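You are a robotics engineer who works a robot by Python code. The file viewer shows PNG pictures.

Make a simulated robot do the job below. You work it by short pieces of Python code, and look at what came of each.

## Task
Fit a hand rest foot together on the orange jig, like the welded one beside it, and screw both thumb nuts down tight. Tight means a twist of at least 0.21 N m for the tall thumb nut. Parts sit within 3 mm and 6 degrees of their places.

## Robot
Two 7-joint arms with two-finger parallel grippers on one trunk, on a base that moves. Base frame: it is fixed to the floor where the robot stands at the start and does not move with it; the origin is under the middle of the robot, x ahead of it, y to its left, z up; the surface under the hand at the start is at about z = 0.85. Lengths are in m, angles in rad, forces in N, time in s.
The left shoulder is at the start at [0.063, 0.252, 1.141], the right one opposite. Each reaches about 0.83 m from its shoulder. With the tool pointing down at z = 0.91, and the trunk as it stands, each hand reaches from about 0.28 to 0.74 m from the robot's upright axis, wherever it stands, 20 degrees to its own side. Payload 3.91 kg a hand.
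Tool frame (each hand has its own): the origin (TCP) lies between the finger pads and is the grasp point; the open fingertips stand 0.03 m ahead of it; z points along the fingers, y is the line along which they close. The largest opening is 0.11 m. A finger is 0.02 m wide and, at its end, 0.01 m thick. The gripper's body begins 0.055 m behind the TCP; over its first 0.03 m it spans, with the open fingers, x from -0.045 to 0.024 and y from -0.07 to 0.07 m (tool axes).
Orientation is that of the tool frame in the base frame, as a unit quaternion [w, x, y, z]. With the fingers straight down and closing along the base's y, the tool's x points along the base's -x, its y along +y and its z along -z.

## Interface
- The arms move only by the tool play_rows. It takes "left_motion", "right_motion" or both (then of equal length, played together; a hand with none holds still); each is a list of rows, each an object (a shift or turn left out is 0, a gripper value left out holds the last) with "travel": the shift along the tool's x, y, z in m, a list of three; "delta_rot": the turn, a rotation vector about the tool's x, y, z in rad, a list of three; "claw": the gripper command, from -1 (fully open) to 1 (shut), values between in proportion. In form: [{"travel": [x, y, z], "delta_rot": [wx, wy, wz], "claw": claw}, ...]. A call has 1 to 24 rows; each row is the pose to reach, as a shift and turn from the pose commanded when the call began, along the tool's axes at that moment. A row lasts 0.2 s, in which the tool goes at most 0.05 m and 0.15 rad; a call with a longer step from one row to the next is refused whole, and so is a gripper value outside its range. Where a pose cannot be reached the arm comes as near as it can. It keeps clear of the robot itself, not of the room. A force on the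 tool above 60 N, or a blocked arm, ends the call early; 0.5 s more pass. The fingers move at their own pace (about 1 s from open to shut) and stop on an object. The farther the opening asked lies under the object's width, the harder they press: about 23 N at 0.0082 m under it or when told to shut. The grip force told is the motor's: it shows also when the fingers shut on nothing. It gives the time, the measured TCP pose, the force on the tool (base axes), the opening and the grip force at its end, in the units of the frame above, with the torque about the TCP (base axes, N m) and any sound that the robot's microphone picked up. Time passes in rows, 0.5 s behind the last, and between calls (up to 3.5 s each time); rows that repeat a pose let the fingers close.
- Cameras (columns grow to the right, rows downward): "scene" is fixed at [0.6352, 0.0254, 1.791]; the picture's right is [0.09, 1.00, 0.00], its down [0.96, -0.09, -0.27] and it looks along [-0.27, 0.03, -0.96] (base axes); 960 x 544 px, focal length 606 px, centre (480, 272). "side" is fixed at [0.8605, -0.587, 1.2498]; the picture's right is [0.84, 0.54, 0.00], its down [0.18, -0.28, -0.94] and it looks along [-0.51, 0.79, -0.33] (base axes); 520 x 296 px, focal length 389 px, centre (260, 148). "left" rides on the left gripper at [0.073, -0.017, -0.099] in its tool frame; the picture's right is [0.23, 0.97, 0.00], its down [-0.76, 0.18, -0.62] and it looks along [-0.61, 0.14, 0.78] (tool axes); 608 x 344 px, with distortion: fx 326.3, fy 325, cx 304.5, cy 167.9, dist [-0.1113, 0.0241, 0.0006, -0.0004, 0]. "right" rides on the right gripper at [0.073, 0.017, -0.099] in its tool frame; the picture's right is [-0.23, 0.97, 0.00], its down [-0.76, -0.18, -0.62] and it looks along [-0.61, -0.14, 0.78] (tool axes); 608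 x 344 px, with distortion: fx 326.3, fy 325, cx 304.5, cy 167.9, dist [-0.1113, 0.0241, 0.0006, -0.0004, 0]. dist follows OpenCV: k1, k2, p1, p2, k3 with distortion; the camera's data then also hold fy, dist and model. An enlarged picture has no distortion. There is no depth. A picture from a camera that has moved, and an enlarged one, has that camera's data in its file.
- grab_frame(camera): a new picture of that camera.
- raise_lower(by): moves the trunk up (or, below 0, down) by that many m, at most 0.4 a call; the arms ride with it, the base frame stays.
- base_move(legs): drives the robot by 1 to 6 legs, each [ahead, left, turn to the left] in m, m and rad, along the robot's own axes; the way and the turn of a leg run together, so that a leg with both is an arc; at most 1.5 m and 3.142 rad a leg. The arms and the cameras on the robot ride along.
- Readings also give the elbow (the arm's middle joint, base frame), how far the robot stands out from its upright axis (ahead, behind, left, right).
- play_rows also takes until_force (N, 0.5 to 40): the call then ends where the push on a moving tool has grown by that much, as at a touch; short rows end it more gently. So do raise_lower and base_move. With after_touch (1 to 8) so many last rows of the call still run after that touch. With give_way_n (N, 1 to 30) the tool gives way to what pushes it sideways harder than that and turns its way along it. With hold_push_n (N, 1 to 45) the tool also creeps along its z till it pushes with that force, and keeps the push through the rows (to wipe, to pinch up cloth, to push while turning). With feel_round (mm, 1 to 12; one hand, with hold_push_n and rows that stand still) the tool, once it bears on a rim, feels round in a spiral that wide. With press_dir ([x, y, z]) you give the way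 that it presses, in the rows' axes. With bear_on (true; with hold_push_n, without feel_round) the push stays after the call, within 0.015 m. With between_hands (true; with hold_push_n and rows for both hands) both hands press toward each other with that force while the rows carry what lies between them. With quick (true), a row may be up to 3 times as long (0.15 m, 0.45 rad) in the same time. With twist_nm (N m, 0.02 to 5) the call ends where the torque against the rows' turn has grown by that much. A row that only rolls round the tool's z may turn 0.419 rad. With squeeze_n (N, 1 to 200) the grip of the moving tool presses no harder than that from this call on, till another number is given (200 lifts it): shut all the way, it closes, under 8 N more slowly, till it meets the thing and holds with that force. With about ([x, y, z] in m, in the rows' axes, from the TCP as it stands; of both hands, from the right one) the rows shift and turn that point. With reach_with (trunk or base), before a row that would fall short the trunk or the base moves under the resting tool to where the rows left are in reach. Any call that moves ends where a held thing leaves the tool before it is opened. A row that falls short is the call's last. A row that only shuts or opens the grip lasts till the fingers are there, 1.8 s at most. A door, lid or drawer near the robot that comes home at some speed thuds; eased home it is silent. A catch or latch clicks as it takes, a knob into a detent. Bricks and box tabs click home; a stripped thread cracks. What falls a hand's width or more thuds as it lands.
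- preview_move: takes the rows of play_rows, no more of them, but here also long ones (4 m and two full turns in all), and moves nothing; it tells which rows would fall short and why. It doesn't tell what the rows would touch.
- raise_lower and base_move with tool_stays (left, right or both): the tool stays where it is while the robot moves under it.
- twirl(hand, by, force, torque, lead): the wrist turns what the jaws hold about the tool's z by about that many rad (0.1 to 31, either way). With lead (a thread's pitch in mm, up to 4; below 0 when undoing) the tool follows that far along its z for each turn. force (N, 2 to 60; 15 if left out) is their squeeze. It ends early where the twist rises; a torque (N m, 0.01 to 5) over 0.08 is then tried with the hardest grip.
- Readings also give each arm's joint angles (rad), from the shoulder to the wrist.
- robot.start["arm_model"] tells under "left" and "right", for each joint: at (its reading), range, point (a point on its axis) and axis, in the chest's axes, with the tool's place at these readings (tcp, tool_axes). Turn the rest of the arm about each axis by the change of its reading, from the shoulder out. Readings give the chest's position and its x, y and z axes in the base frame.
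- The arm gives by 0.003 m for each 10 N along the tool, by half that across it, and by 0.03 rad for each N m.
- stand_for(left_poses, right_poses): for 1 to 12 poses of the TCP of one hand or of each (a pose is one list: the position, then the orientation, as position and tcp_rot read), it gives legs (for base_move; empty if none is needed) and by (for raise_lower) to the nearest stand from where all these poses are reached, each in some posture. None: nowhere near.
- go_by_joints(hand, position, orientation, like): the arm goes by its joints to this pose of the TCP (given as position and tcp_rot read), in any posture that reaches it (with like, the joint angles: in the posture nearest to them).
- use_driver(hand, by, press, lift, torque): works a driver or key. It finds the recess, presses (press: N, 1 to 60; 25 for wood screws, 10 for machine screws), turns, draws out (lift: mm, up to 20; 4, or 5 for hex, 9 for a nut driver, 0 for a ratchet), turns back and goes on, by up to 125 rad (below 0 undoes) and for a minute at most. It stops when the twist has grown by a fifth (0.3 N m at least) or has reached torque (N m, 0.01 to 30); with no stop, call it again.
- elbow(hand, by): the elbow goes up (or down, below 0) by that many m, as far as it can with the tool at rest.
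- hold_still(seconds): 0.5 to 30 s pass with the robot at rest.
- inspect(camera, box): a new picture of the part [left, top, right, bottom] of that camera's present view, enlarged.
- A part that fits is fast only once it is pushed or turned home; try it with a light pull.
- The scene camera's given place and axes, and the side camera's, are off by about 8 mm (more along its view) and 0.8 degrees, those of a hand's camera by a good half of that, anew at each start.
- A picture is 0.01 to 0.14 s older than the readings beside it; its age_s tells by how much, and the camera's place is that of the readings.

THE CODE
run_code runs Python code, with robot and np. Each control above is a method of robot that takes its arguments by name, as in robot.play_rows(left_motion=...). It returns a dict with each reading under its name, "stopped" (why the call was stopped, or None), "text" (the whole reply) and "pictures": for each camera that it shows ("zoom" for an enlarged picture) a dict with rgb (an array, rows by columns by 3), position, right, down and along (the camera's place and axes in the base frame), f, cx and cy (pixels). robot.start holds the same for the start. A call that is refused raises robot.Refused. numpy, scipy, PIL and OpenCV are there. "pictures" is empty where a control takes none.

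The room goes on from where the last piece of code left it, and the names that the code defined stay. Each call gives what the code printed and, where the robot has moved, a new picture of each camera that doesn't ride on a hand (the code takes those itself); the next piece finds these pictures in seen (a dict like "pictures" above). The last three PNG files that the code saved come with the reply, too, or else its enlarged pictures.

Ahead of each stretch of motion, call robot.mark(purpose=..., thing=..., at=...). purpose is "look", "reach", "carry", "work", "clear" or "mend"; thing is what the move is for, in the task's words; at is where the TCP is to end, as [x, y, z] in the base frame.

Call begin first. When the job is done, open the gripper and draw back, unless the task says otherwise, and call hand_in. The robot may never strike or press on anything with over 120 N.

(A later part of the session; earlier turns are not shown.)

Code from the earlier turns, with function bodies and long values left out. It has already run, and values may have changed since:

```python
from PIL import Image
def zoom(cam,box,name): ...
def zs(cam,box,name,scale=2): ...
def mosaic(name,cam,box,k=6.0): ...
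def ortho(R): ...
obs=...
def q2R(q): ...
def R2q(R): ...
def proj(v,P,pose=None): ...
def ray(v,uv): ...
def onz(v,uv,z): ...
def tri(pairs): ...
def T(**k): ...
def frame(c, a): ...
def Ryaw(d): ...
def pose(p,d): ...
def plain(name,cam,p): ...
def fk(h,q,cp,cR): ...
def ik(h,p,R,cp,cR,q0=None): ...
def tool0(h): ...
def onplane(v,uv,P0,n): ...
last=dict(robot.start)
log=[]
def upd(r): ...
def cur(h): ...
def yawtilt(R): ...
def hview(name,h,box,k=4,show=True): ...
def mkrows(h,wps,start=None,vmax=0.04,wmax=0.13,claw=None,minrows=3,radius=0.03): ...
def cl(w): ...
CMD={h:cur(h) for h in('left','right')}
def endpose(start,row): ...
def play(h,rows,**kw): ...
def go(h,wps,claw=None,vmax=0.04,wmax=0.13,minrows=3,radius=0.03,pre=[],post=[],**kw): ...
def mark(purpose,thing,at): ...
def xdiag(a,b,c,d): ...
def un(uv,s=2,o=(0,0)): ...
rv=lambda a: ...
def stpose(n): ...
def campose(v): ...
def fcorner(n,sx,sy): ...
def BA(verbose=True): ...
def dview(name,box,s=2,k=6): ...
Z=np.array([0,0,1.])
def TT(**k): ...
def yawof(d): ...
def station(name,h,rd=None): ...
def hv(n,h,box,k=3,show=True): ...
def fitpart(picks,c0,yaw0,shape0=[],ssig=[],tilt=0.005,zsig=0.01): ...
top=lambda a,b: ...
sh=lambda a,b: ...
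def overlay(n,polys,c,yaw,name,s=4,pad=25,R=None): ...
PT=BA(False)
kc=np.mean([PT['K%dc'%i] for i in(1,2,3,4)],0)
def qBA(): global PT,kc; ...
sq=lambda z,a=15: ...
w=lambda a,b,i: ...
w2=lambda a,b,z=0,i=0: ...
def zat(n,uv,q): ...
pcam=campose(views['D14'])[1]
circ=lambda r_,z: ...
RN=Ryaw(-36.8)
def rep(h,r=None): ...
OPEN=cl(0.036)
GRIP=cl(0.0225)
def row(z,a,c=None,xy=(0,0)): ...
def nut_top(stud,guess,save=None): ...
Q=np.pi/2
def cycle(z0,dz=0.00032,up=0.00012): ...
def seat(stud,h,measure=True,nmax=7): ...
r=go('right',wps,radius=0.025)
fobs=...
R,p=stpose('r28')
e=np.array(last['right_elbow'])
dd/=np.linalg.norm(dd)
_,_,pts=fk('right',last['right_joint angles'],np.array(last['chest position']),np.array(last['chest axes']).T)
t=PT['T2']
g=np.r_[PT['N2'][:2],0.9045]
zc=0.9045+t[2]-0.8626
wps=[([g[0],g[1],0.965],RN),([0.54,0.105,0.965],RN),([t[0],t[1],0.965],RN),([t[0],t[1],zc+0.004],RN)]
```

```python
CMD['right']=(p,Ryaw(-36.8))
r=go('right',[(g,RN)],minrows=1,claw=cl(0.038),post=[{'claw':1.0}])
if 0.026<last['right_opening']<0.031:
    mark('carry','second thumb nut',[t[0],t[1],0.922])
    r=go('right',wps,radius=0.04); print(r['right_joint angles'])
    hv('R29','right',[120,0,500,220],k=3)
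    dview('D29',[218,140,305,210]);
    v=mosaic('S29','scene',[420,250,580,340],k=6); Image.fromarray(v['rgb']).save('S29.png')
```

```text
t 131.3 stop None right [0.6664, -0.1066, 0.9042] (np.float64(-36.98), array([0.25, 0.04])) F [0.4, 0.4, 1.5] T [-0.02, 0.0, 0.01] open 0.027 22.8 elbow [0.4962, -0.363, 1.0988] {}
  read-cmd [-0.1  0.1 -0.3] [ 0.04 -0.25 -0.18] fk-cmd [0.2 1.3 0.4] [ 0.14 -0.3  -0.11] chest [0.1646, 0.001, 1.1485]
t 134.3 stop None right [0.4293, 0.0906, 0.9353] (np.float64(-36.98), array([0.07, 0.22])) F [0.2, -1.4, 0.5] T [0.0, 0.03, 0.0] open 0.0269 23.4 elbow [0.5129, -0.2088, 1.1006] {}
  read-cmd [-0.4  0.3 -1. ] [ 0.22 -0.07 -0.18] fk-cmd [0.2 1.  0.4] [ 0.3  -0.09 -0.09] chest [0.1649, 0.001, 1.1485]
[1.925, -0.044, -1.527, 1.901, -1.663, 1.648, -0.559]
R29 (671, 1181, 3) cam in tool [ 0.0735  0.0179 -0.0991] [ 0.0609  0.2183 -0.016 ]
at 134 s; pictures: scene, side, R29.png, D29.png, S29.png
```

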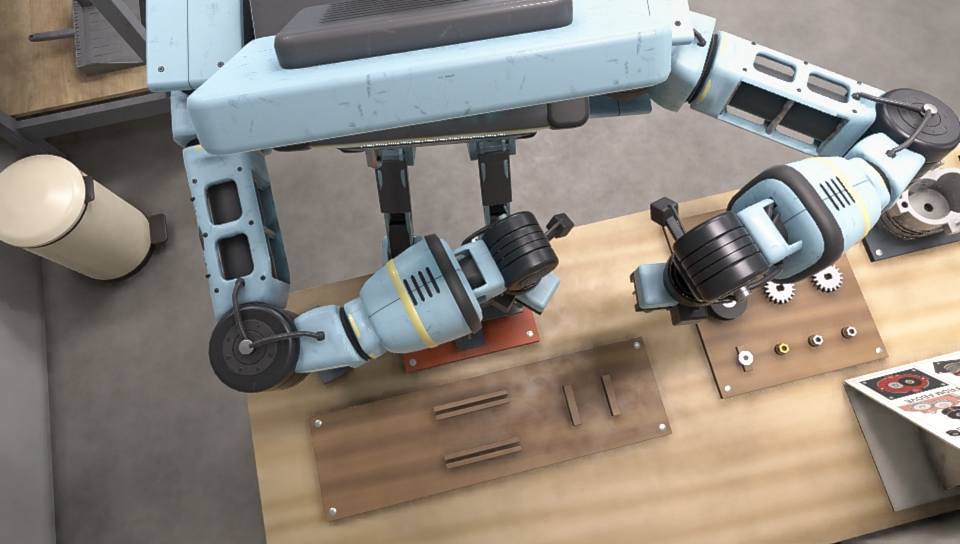

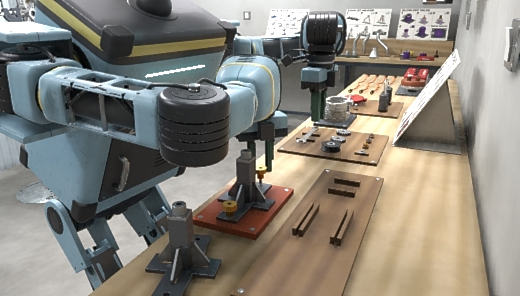

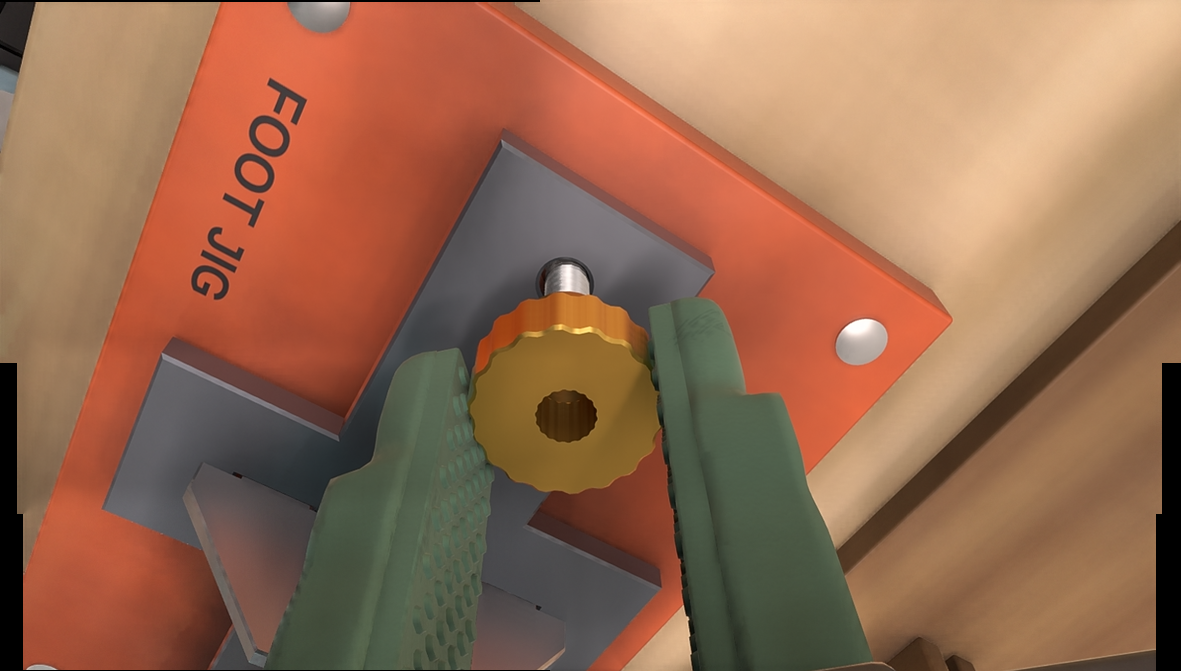

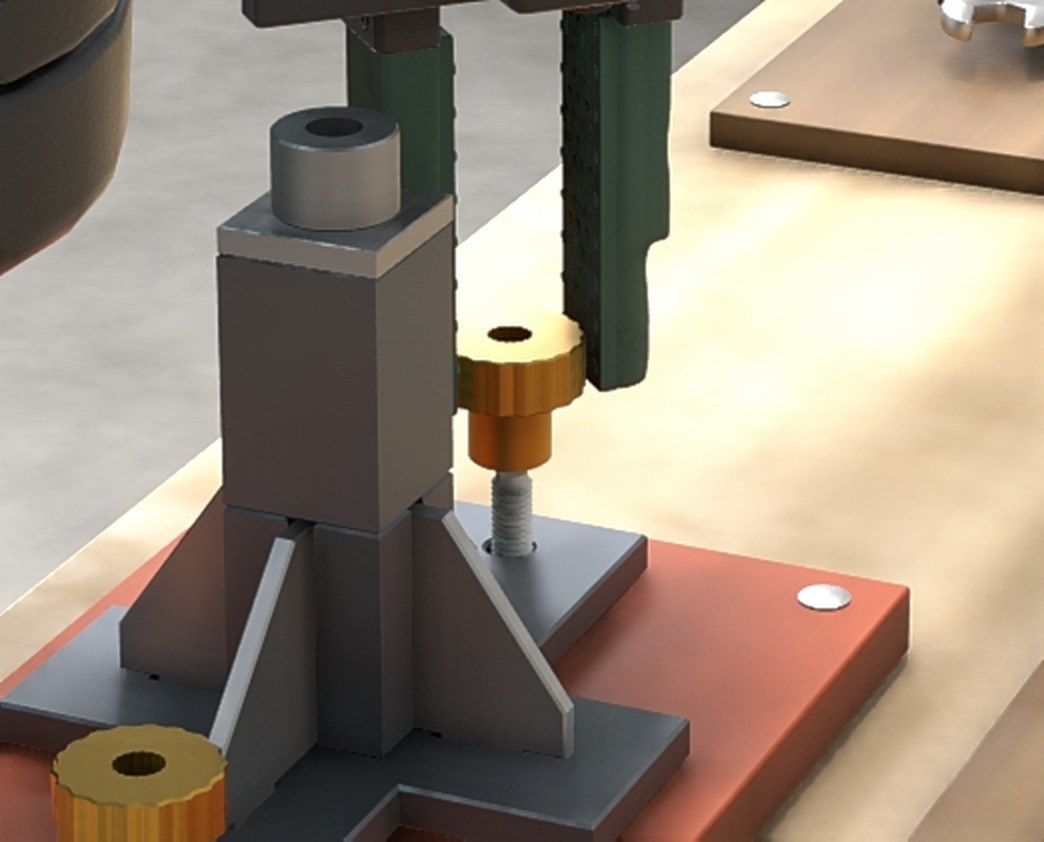

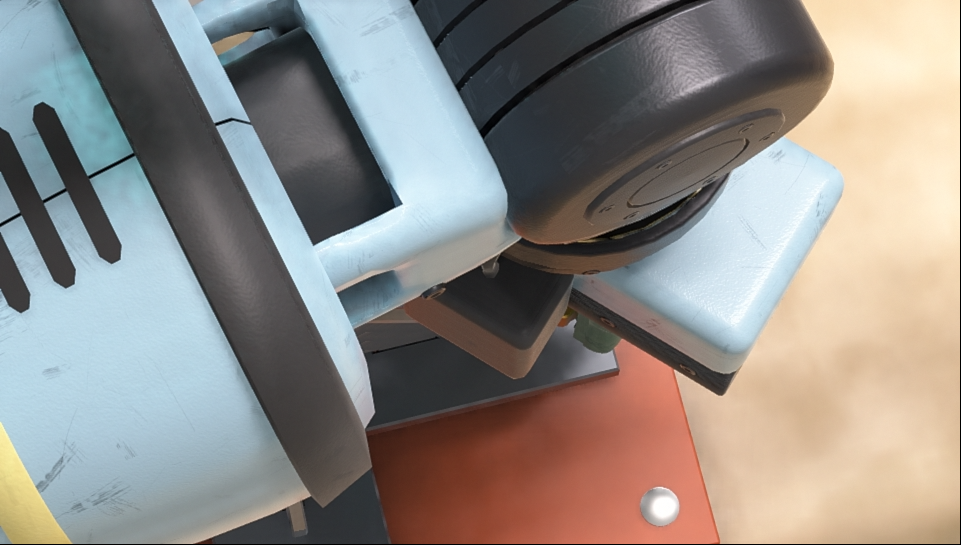

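```python
obs['S0']['JC3']=(1449,476); obs['D0']['JC3']=(953,203); obs['R0']['JC3']=(1641,141); obs['L12']['JC3']=(1118,521); obs['R15']['JC3']=(1041,326); obs['R18']['JC3']=(1067,88)
obs['R29']=dict(J3=(861.7,341.5),JC3=(952,320),PC2=(502,140),PC3=(714,271),PC5=(661,589))
qBA(); R,p=stpose('r29')
n=TT(R29=(566.3,416),D29=un((509.7,333.7))); print('nut-stud',(n-PT['T2'])*1000,'nut in tool',R.T@(n-p)*1000,'tcp-stud',(p-PT['T2'])*1000)
overlay('R29',[circ(4,-16),circ(4.2,(n-PT['T2'])[2]*1000)],PT['T2'],0,'a.png',s=4)
overlay('D29',[circ(4,-16),circ(4.2,(n-PT['T2'])[2]*1000),circ(8,(n-PT['T2'])[2]*1000-25)],PT['T2'],0,'b.png',s=4)
```

```text
['R29 {} 0.38', 'right [ 0.0039  0.002  -0.0019  0.0004  0.0006  0.0035] [0.0013 0.0011 0.0008 0.0002 0.0011 0.0014]', 'r29 [-0.0005  0.     -0.0013  0.0001 -0.0008 -0.0002] [0.4298 0.0902 0.9359] (np.float64(-37.01), array([0.08, 0.23]))']
nut-stud [-0.4357  0.2635 28.1606] nut in tool [ 0.6052 -0.052  17.333 ] tcp-stud [ 0.0544 -0.1291 45.4928]
at 134 s; pictures: a.png, b.png
```

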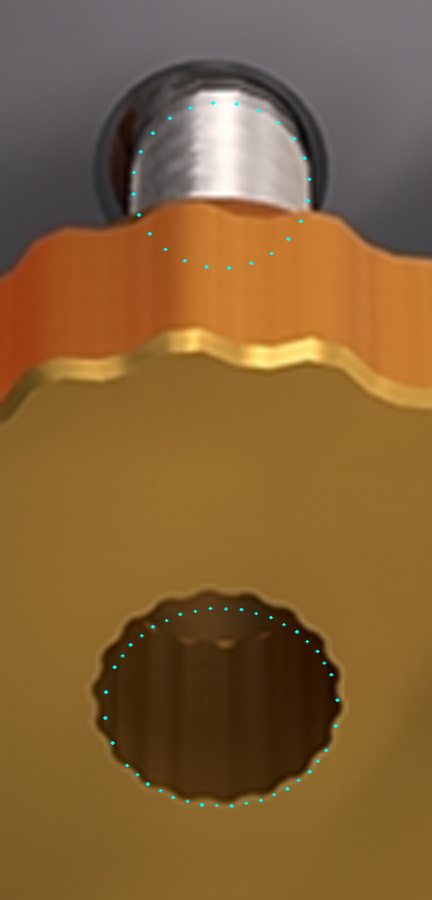

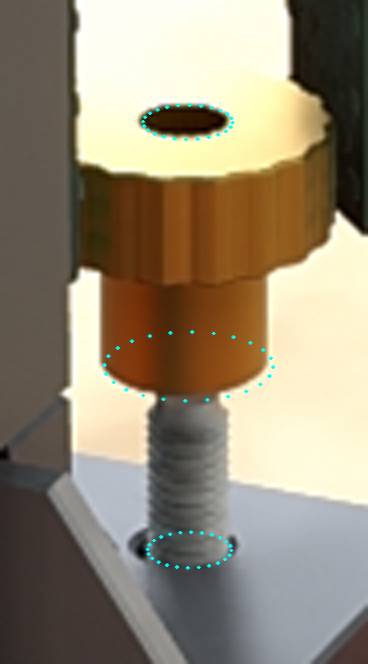

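```python
CMD['right']=(p,Ryaw(-36.9)); RN=Ryaw(-36.9)
p1=p+[0.00035,-0.0002,0]
r=go('right',[(p1-0.0015*Z,RN),(p1-0.016*Z,RN)],until_force=4,radius=0.001,vmax=0.002)
h,a=nut_top(PT['T2'],0.033,'a.png'); print(h,a)
```

```text
t 136.7 stop stopped in row 10 (right hand): the force on the tool changed by as much as was asked; the commanded pose now lies on the row's line, as far along as the tool got right [0.4305, 0.0904, 0.9212] (np.float64(-36.98), array([0.07, 0.22])) F [-0.4, -0.6, 0.5] T [-0.05, 0.03, -0.03] open 0.0269 22.6 elbow [0.513, -0.2075, 1.0954] {}
  read-cmd [0.4 0.4 1.3] [ 0.22 -0.07 -0.08] fk-cmd [0.2 1.4 2.8] [ 0.26  0.03 -0.09] chest [0.1647, 0.001, 1.1485]
0.030330974177258607 148
at 137 s; pictures: scene, side, a.png
```

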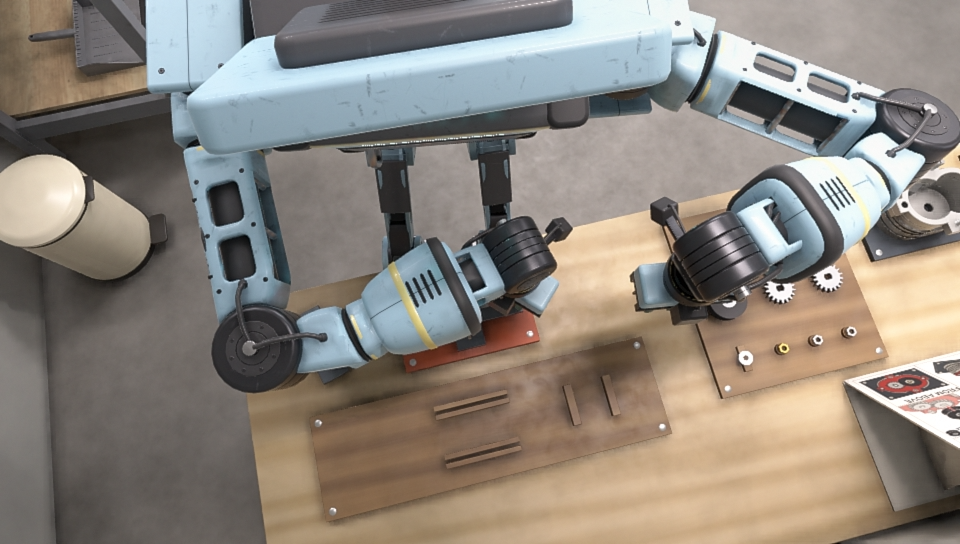

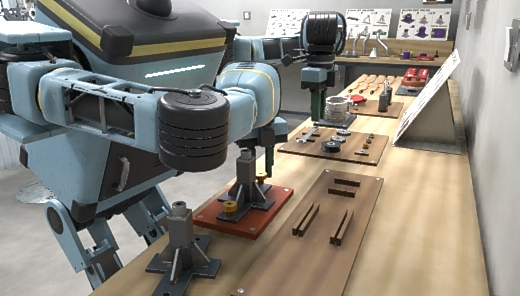

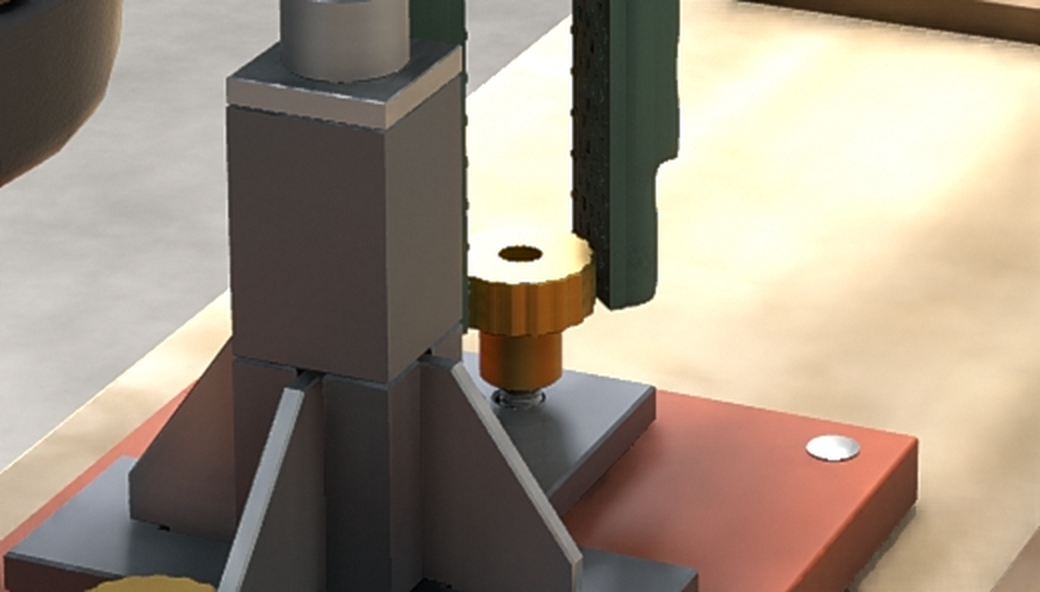

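```python
mark('work','second thumb nut',[t[0],t[1],0.916])
CMD['right']=(np.array([p1[0],p1[1],0.922]),RN)
e=0.0005
rows=[row(0.0002*(i+1),Q*(i+1)/4,GRIP,xy=(e*(1-np.cos(Q*(i+1)/4)),-e*np.sin(Q*(i+1)/4))) for i in range(4)]
rows+=[row(0.0008,Q,OPEN,xy=(e,-e))]+[row(0.0008+0.0002*(i+1),Q*(3-i)/4,xy=(e,-e*(3-i)/4)) for i in range(4)]+[row(0.0016,0,GRIP,xy=(e,0))]
for q in cycle(0.0016): q['travel'][0]=e; rows.append(q)
r=play('right',rows)
h,a=nut_top(PT['T2'],h-0.0006,'a.png'); print(h,a)
hv('R30','right',[120,0,500,220],k=3);
```

```text
t 142.6 stop None right [0.4292, 0.0914, 0.9192] (np.float64(-36.72), array([-0.04,  0.25])) F [-0.6, -3.5, 0.4] T [0.03, -0.04, -0.02] open 0.0271 13.3 elbow [0.5121, -0.209, 1.0961] {}
  read-cmd [-0.5  1.1 -1. ] [0.25 0.04 0.18] fk-cmd [-0.2  1.   0. ] [ 0.14 -0.05  0.1 ] chest [0.1646, 0.0008, 1.1485]
0.02989027951774692 147
R30 (671, 1181, 3) cam in tool [ 0.074   0.0162 -0.1004] [-0.0478  0.0954  0.0458]
at 143 s; pictures: scene, side, a.png, R30.png
```

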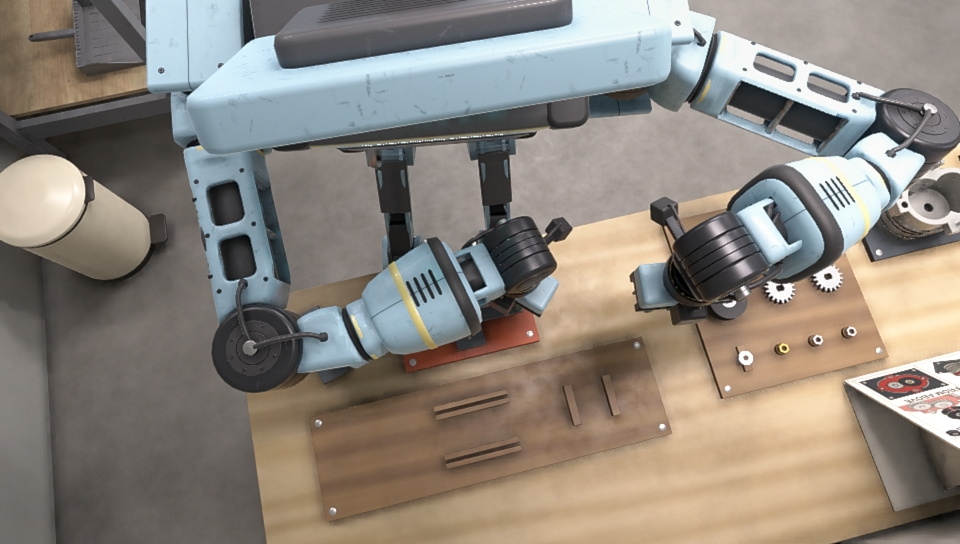

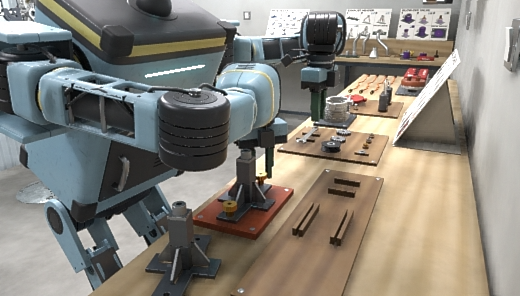

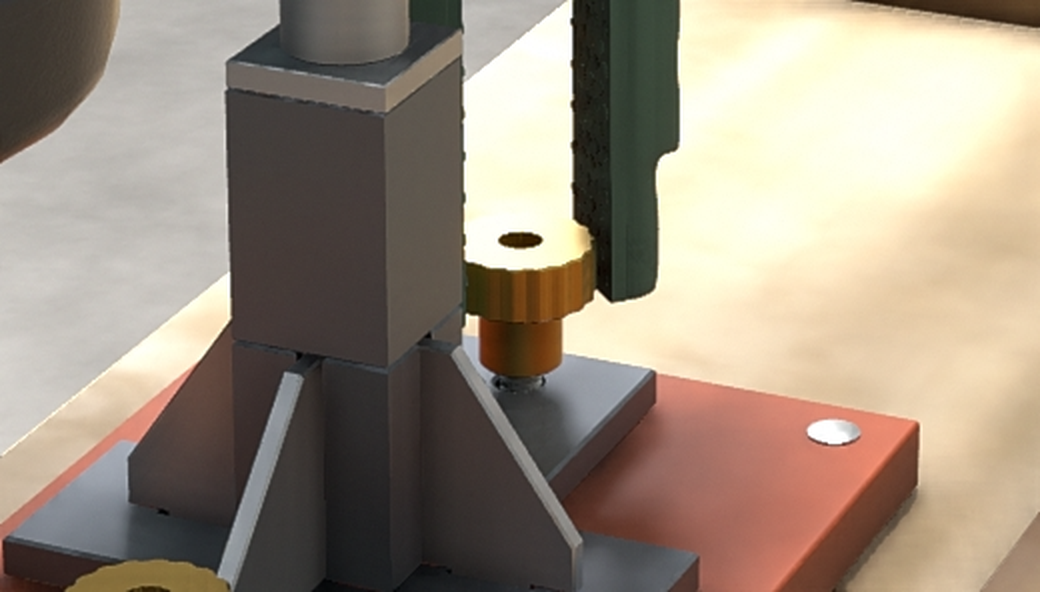

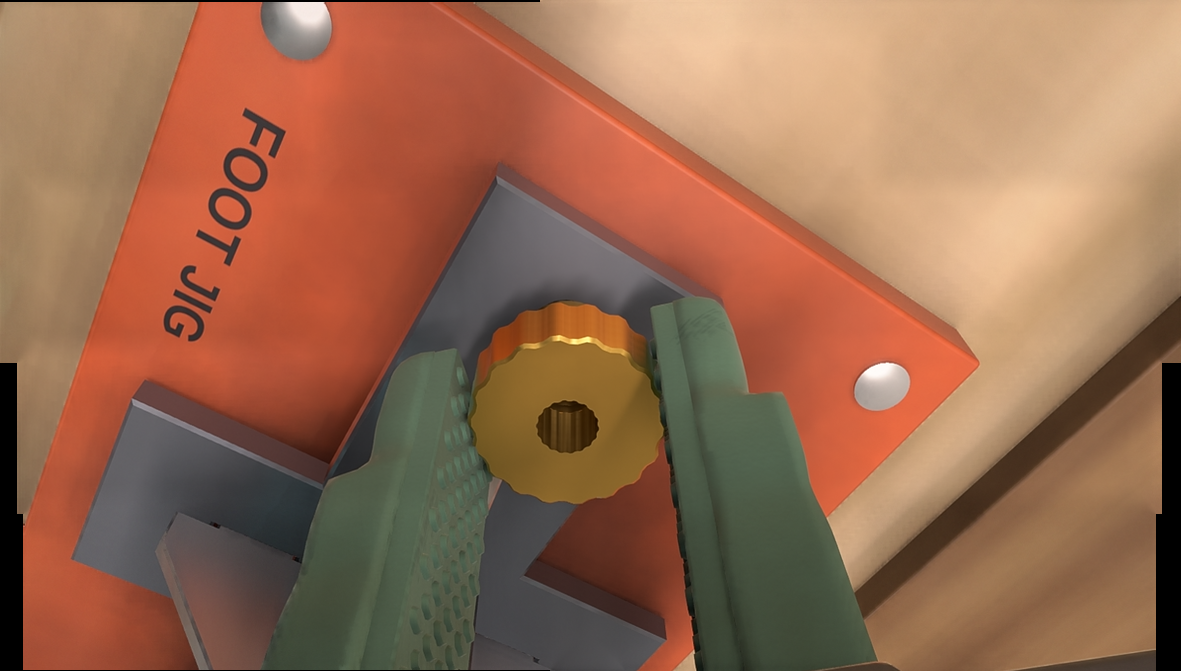

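```python
ok=True
for k in range(9):
    if h<0.0260: break
    rows=cycle(0)+cycle(0.0002)
    if k==0:
        s_=CMD['right'][1].T@[0,-0.0004,0]
        for q in rows: q['travel'][0]=float(s_[0]); q['travel'][1]=float(s_[1])
    r=play('right',rows)
    h0=h; h,a=nut_top(PT['T2'],h-0.0006,'a.png'); print('top',h,a)
    if r['stopped'] or h0-h<0.0003 or np.linalg.norm(r['right_wrist_force'])>6 or not 100<a<250 or r['right_elbow'][2]<1.06: ok=False; break
if ok and h<0.026:
    r=seat(PT['T2'],h,nmax=4); print(r['text'][-250:])
```

```text
t 148.6 stop None right [0.4293, 0.0914, 0.9195] (np.float64(-36.94), array([-0.11,  0.04])) F [0.8, -0.2, -0.1] T [0.02, 0.02, 0.03] open 0.0272 11.7 elbow [0.5115, -0.2073, 1.0983] {}
  read-cmd [-0.4  1.5 -0.3] [ 0.04  0.11 -0.04] fk-cmd [-0.2  1.3  1. ] [-0.02 -0.05  0.02] chest [0.1646, 0.0009, 1.1485]
top 0.02920674524892397 145
t 154.5 stop None right [0.4294, 0.0907, 0.9187] (np.float64(-36.72), array([0., 0.])) F [-0.1, 0.2, 1.2] T [0.06, -0.02, -0.01] open 0.0272 13.6 elbow [0.5115, -0.2073, 1.0983] {}
  read-cmd [-0.3  0.8 -0.7] [0.   0.   0.18] fk-cmd [0.  1.6 0.4] [0.   0.02 0.1 ] chest [0.1646, 0.0009, 1.1485]
top 0.02868570178068608 146
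t 160.4 stop None right [0.4293, 0.0906, 0.9185] (np.float64(-36.83), array([0.07, 0.22])) F [-0.1, 0.9, -0.3] T [-0.01, -0.03, -0.01] open 0.0271 11.7 elbow [0.5088, -0.2098, 1.0996] {}
  read-cmd [-0.4  0.7 -0.5] [ 0.22 -0.07  0.07] fk-cmd [-0.7  1.7  0.7] [ 0.22 -0.1   0.05] chest [0.1647, 0.001, 1.1485]
top 0.028104923735321252 147
t 166.5 stop None right [0.4297, 0.0903, 0.9179] (np.float64(-37.09), array([0.04, 0.11])) F [0.5, -0.9, -0.1] T [0.02, 0.0, 0.01] open 0.0275 14.0 elbow [0.5107, -0.2111, 1.099] {}
  read-cmd [-0.   0.4 -0.7] [ 0.11 -0.04 -0.19] fk-cmd [-0.2  1.8  0.4] [ 0.09 -0.1  -0.11] chest [0.1647, 0.001, 1.1485]
top 0.02752195236021926 150
t 172.4 stop None right [0.4297, 0.0902, 0.9174] (np.float64(-36.83), array([-0.  ,  0.36])) F [-0.6, -1.1, -1.0] T [0.02, 0.01, 0.01] open 0.0269 11.6 elbow [0.5099, -0.208, 1.0997] {}
  read-cmd [-0.   0.3 -0.8] [ 0.36 -0.    0.07] fk-cmd [0.2 1.5 0.4] [ 0.24 -0.03  0.07] chest [0.1646, 0.001, 1.1485]
top 0.02696031658702569 151
t 178.1 stop None right [0.4286, 0.0911, 0.9173] (np.float64(-36.83), array([0.25, 0.04])) F [0.2, -0.8, 0.5] T [-0.04, 0.07, 0.03] open 0.0272 12.4 elbow [0.5096, -0.2046, 1.0973] {}
  read-cmd [-1.1  1.2 -0.5] [ 0.04 -0.25  0.07] fk-cmd [-0.4  1.9  0.5] [ 0.14 -0.09 -0.03] chest [0.1646, 0.0009, 1.1485]
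top 0.02639781308520639 156
t 183.8 stop None right [0.4285, 0.0911, 0.9168] (np.float64(-36.94), array([0.  , 0.36])) F [0.1, -1.5, -0.1] T [0.01, 0.05, 0.02] open 0.0268 10.3 elbow [0.5101, -0.2119, 1.1013] {}
  read-cmd [-1.2  1.2 -0.6] [ 0.36 -0.   -0.04] fk-cmd [-0.6  1.8 -0. ] [ 0.23 -0.08  0.09] chest [0.1645, 0.0009, 1.1485]
top 0.025831913116289185 151
t 185.7 stop None right [0.4305, 0.0913, 0.9165] (np.float64(-126.66), array([-0.05,  0.1 ])) F [0.0, 0.5, 0.1] T [-0.01, -0.05, 0.01] open 0.0267 10.3 elbow [0.5073, -0.2065, 1.0726] {}
  read-cmd [ 0.8  1.4 -0.6] [0.1  0.05 0.24] fk-cmd [0.5 1.8 0.2] [-0.01 -0.01  0.16] chest [0.1647, 0.0009, 1.1485]
t 188.0 stop None right [0.4301, 0.0911, 0.9169] (np.float64(-36.72), array([ 0.22, -0.07])) F [-0.5, -0.5, -0.6] T [0.02, 0.01, -0.02] open 0.0267 11.8 elbow [0.5124, -0.2064, 1.0972] {}
  read-cmd [ 0.4  1.2 -0.3] [-0.07 -0.22  0.18] fk-cmd [0.  1.3 0.4] [-0.04 -0.24  0.21] chest [0.1646, 0.0009, 1.1485]
top 0.025513822379512496 152
t 189.4 stop stopped in row 5 (right hand): the torque grew by the amount asked; the commanded pose is now the measured one right [0.4295, 0.0901, 0.9153] (np.float64(-81.33), array([0.15, 0.17])) F [0.6, -1.3, 0.5] T [-0.02, 0.05, -0.11] open 0.0267 11.9 elbow [0.5107, -0.2075, 1.0887] {}
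  read-cmd [-0.2  0.2 -1.6] [ 0.11 -0.21 45.57] fk-cmd [-0.4  1.1  0.6] [-0.01 -0.06 45.7 ] chest [0.1647, 0.0009, 1.1485]
614, 0.309]
chest position: [0.1647, 0.0009, 1.1485]
chest axes: [[0.8941, 0.0, -0.4479], [0.0001, 1.0, 0.0001], [0.4479, -0.0001, 0.8941]]
stopped in row 5 (right hand): the torque grew by the amount asked; the commanded pose is now the measured one
at 189 s; pictures: scene, side, a.png
```

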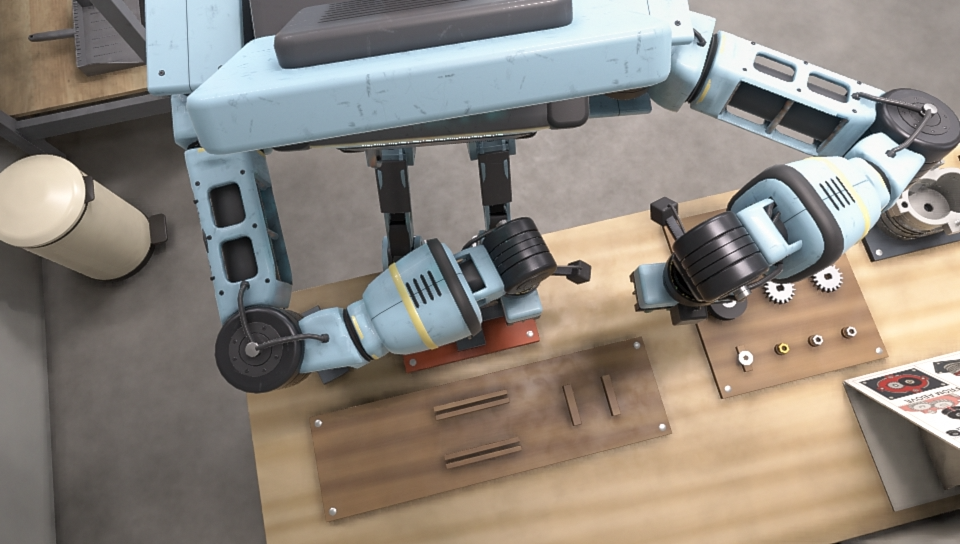

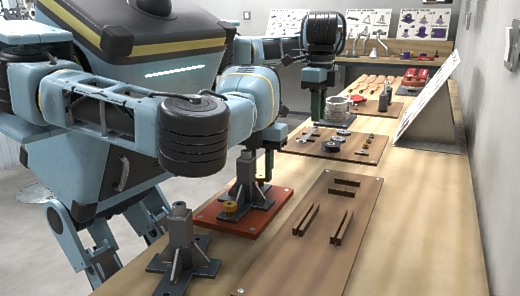

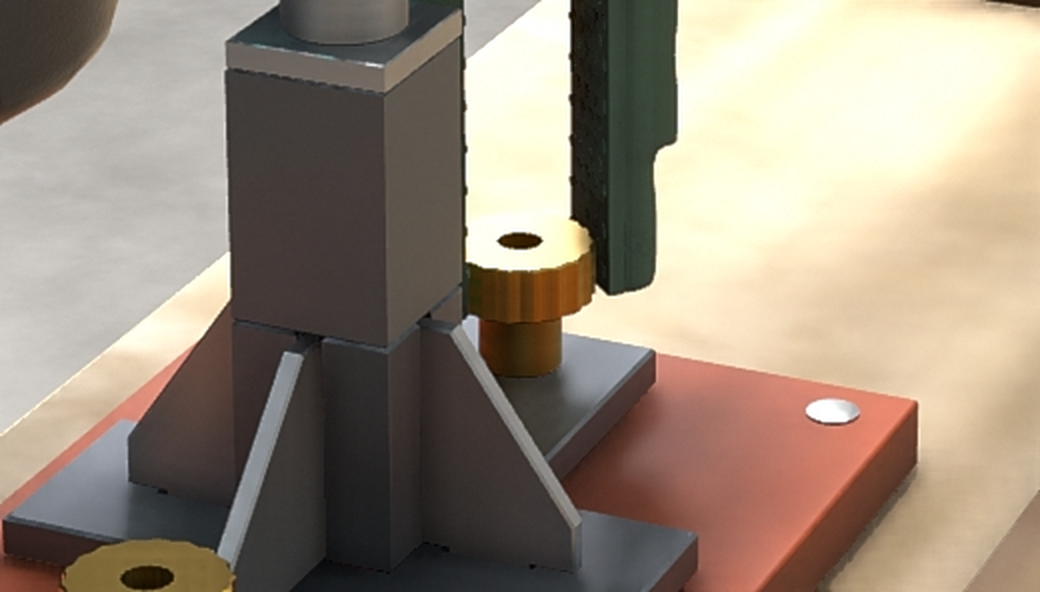

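```python
r=play('right',[row(0,0,1.0)])
r=play('right',[row(0,0.025*(i+1)) for i in range(9)],twist_nm=0.5)
for k in range(3):
    if r['stopped'] or r['right_torque'][2]>=0.31: break
    r=play('right',[row(0,0.02*(i+1)) for i in range(3)])
print(r['text'])
hv('R31','right',[200,60,410,180],k=3); dview('D31',[218,135,305,205]);
```

```text
t 190.0 stop None right [0.4295, 0.0901, 0.9153] (np.float64(-81.24), array([0.15, 0.17])) F [0.1, -1.3, 0.6] T [0.0, 0.01, -0.02] open 0.0265 22.1 elbow [0.5107, -0.2075, 1.0887] {'left_mean force': [-0.1, -0.17, 0.07], 'right_mean force': [0.42, -0.52, 0.11]}
  read-cmd [-0.2  0.2 -1.9] [ 0.17 -0.15  0.09] fk-cmd [-0.4  1.2  0.2] [ 0.01 -0.06  0.13] chest [0.1647, 0.001, 1.1485]
t 193.7 stop None right [0.4294, 0.0904, 0.9153] (np.float64(-93.49), array([0.08, 0.08])) F [0.4, -0.1, 0.2] T [0.01, 0.02, 0.41] open 0.0265 22.8 elbow [0.5104, -0.2073, 1.0833] {}
  read-cmd [-0.3  0.5 -1.9] [ 0.08 -0.08  0.74] fk-cmd [0.1 1.4 0.7] [ 0.06 -0.06  0.65] chest [0.1647, 0.001, 1.1485]
time_s: 193.7
left_position: [0.4805, 0.2805, 1.0192]
left_tcp_rot: [-0.001, -0.002, 1.0, 0.002]
left_wrist_force: [0.1, -0.2, -0.4]
left_torque: [0.01, -0.03, 0.03]
left_opening: 0.02
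left_gripper_force: 0.1
left_joint angles: [1.988, 1.161, -1.251, 2.335, 1.751, -1.785, 1.194]
left_elbow: [0.3432, 0.5462, 1.141]
right_position: [0.4294, 0.0904, 0.9153]
right_tcp_rot: [0.0, 0.728, 0.685, 0.001]
right_wrist_force: [0.4, -0.1, 0.2]
right_torque: [0.01, 0.02, 0.41]
right_opening: 0.0265
right_gripper_force: 22.8
right_joint angles: [1.871, -0.044, -1.543, 1.894, -1.717, 1.655, 0.421]
right_elbow: [0.5104, -0.2073, 1.0833]
right joints allow a turn about the tool's z of: [2.618, -3.316]
trunk travel left (down, up): [-0.402, 0.112]
robot x, y, heading: [0.1184, 0.0011, -0.002]
stands out: [0.459, 0.29, 0.614, 0.309]
chest position: [0.1647, 0.001, 1.1485]
chest axes: [[0.8941, 0.0, -0.4479], [0.0, 1.0, 0.0], [0.4479, 0.0, 0.8941]]
R31 (361, 631, 3) cam in tool [ 0.074   0.0182 -0.1009] [-0.0094  0.1412  0.0431]
at 194 s; pictures: scene, side, R31.png, D31.png
```

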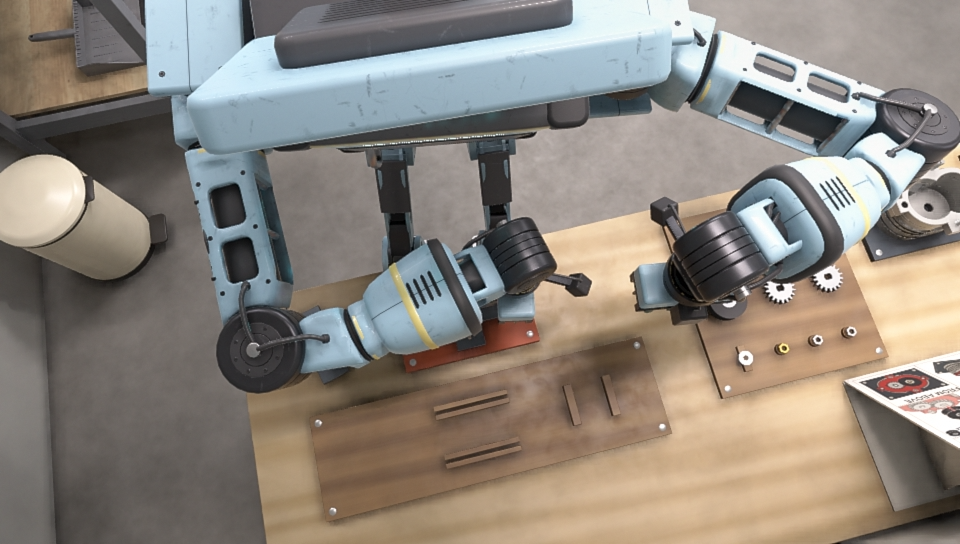

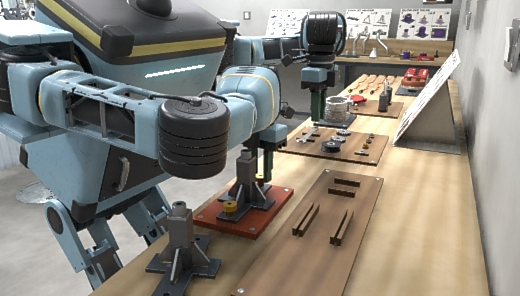

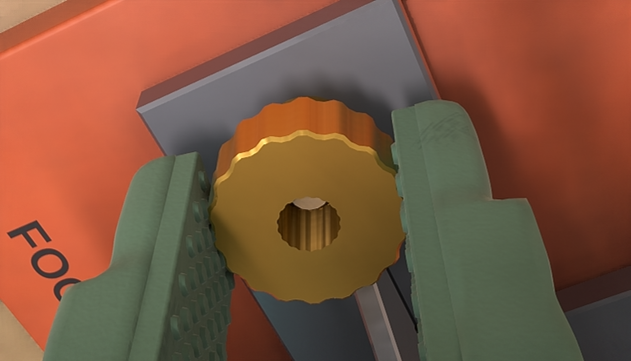

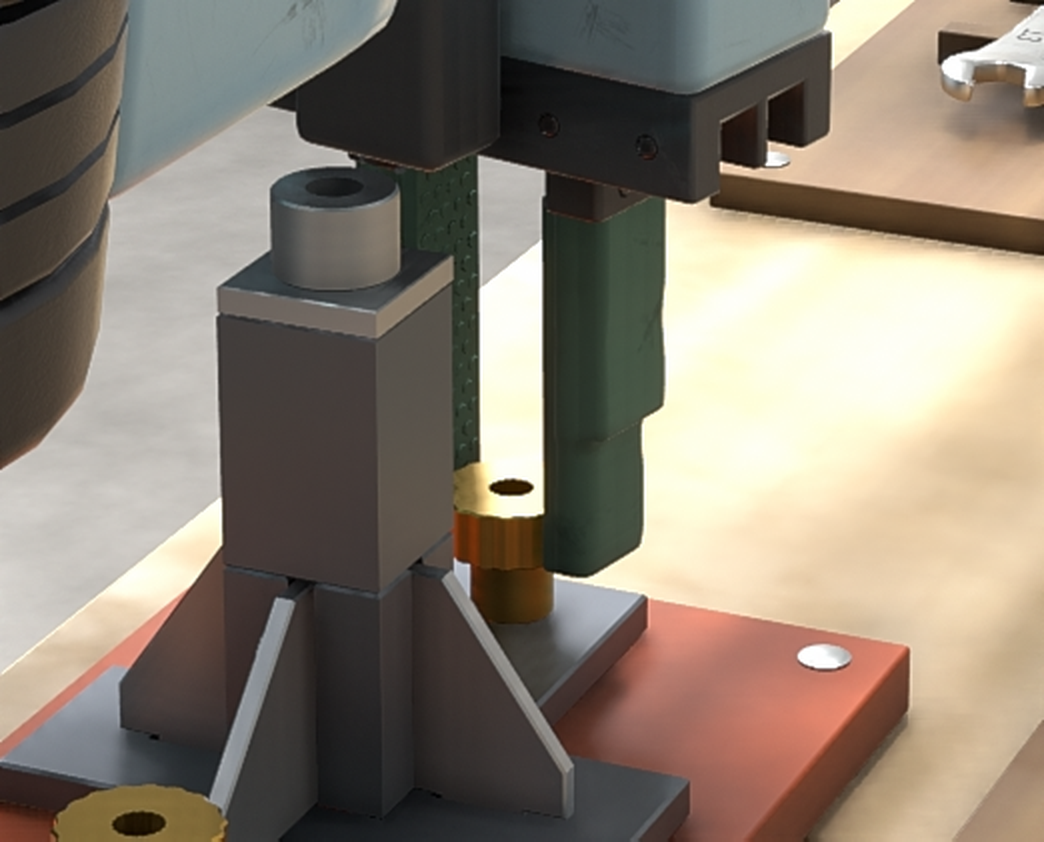

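```python
mark('clear','second thumb nut',[0.50,-0.24,1.10])
r=play('right',[row(0,0,cl(0.042))])
p=CMD['right'][0]
rows=mkrows('right',[([p[0],p[1],1.08],CMD['right'][1]),([0.50,-0.24,1.10],Ryaw(-30))],CMD['right'],radius=0.035)
for q in rows:
    if endpose(CMD['right'],q)[0][2]>1.04: q['claw']=-1.0
print(robot.preview_move(right_motion=rows)['text'])
r=play('right',rows,left_motion=[{'claw':-1.0}]*len(rows))
dview('D32',[140,140,300,290],s=1)
v=mosaic('S32','scene',[250,250,545,392],k=5); Image.fromarray(v['rgb']).save('S32.png')
```

```text
t 194.2 stop None right [0.4294, 0.0904, 0.9153] (np.float64(-93.97), array([0.01, 0.16])) F [-0.6, 0.1, 0.1] T [0.02, 0.0, 0.0] open 0.0418 0.1 elbow [0.5104, -0.2073, 1.0833] {'left_mean force': [0.26, -0.19, 0.2], 'right_mean force': [0.02, 0.03, 0.06]}
  read-cmd [-0.3  0.5 -1.9] [ 0.16 -0.01  0.25] fk-cmd [-0.3  1.4  0.2] [0.06 0.06 0.25] chest [0.1647, 0.001, 1.1485]
every row is in reach
t 197.8 stop None right [0.5011, -0.2406, 1.0986] (np.float64(-30.02), array([0.09, 0.33])) F [0.1, 0.3, 0.3] T [-0.02, -0.01, -0.02] open 0.11 0.1 elbow [0.385, -0.5121, 1.1973] {}
  read-cmd [ 1.1 -0.6 -1.4] [ 0.33 -0.09 -0.02] fk-cmd [ 1.  -0.8 -1.6] [ 0.32  0.01 -0.03] chest [0.1645, -0.0004, 1.1485]
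at 198 s; pictures: scene, side, D32.png, S32.png
```

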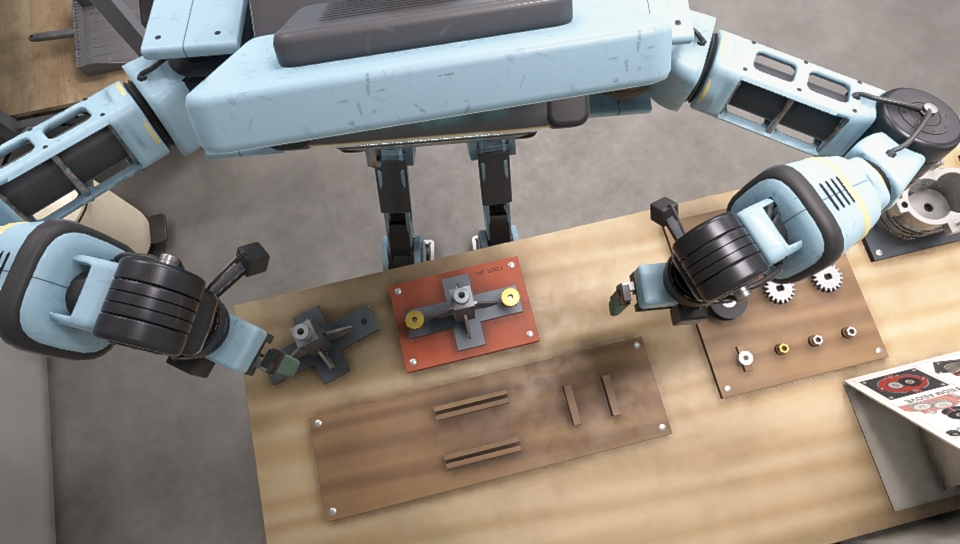

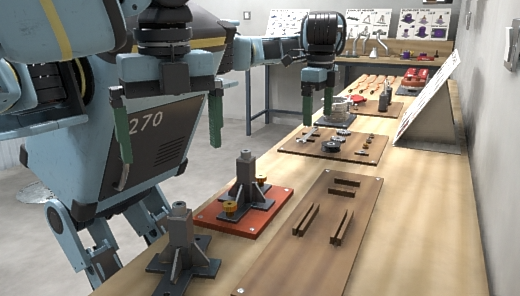

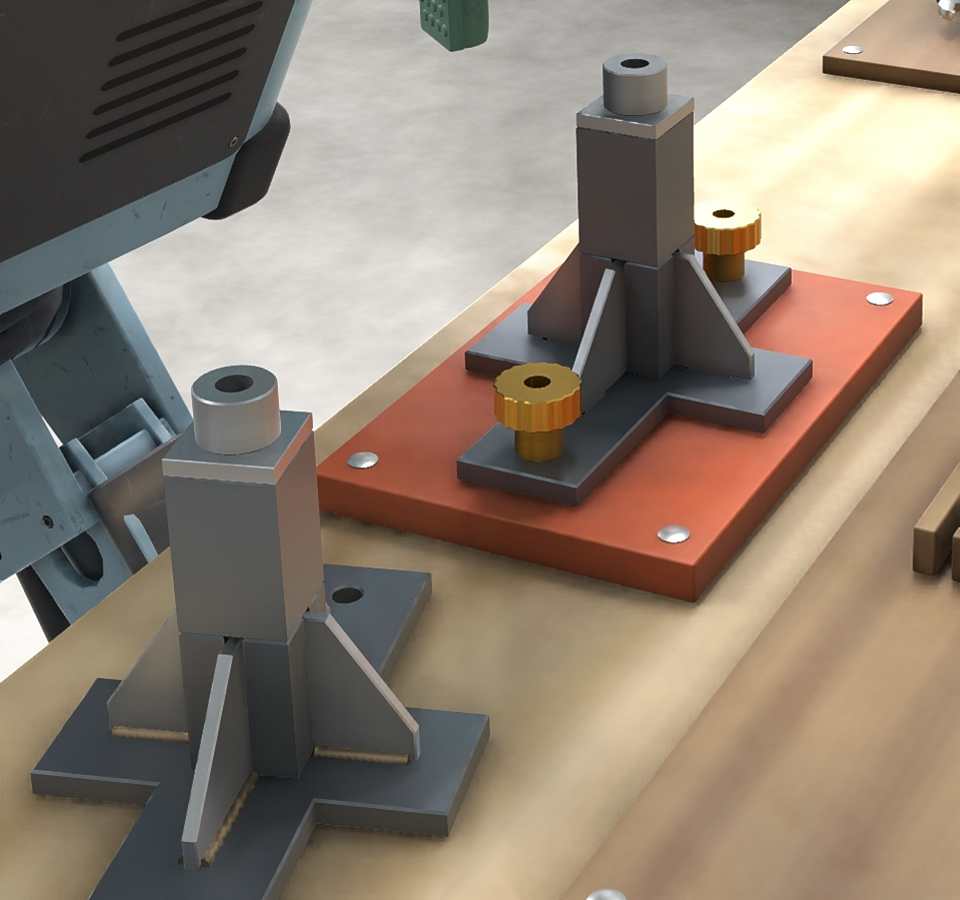

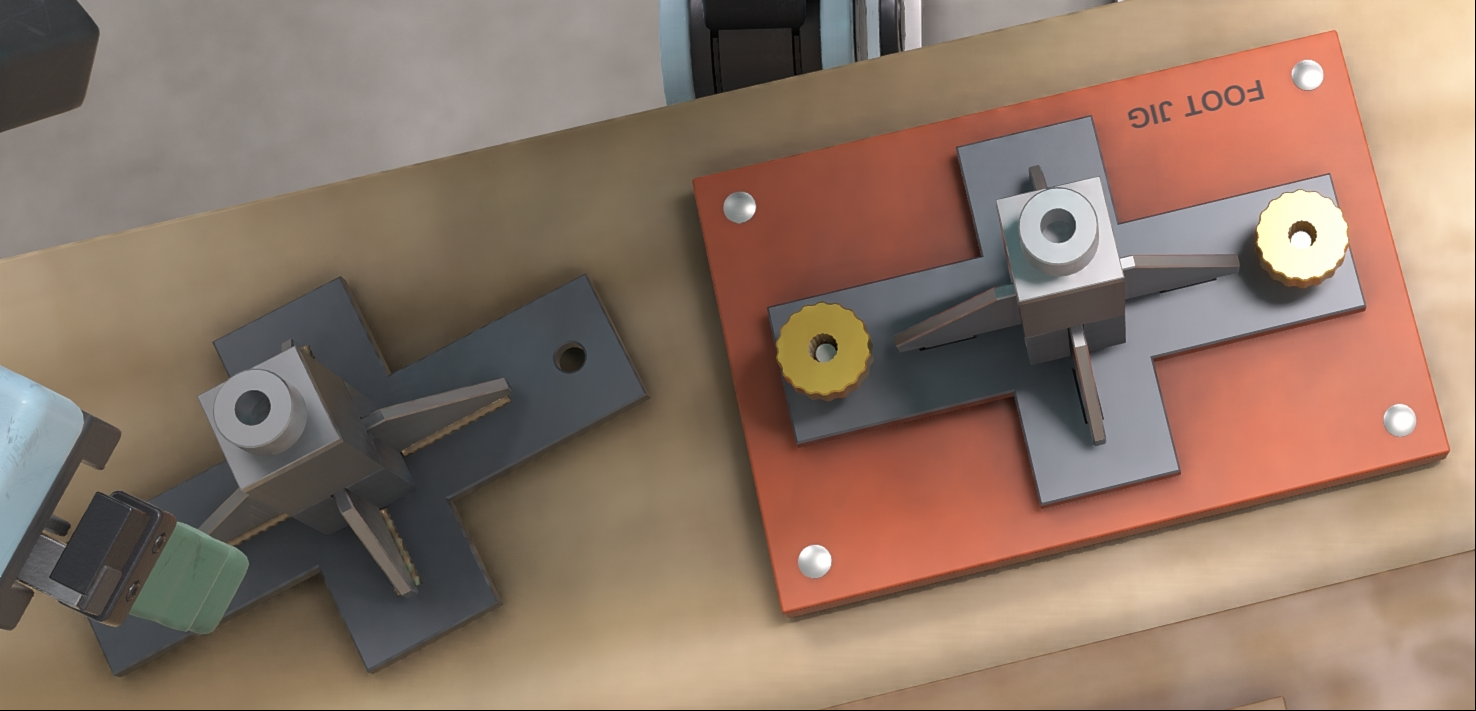

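```python
FJ=frame(np.r_[((PT['T1']+PT['T2'])/2)[:2],kc[2]],PT['T2']-PT['T1'])
print('cap top',FJ(TT(S32=(1058,225.5),D32=(635,63.5))),'sample cap over its plate',(PT['SC']-PT['SH1'])[2]*1000)
print('nuts',FJ(TT(S32=(823,348),D32=(537,382))),FJ(TT(S32=(1302,234.5),D32=(723.5,213.5))))
print('sample moved',(TT(S32=(253,407.5),D32=(234.5,383.5))-PT['SC'])*1000)
print({k for l in log for k in l}-set(robot.start))
```

```text
cap top [  0.5   0.3 110.1] sample cap over its plate 110.32544235410936
nuts [-74.    0.1  25.1] [73.9  0.1 25.3]
sample moved [ 0.0347  0.0297 -0.0452]
{'fingers rolled', 'stopped in row 21 (right hand)', 'stopped in row 9 (right hand)', "right joints allow a turn about the tool's z of", 'stopped in row 6 (right hand)', 'stopped in row 12 (right hand)', 'left_mean force', "left joints allow a turn about the tool's z of", 'stopped in row 5 (right hand)', 'right_mean force', 'strokes', 'stopped in row 10 (right hand)'}
at 198 s; pictures: none, as the robot has not moved
```

Request:
hand_in()

```text
Handed in.
```

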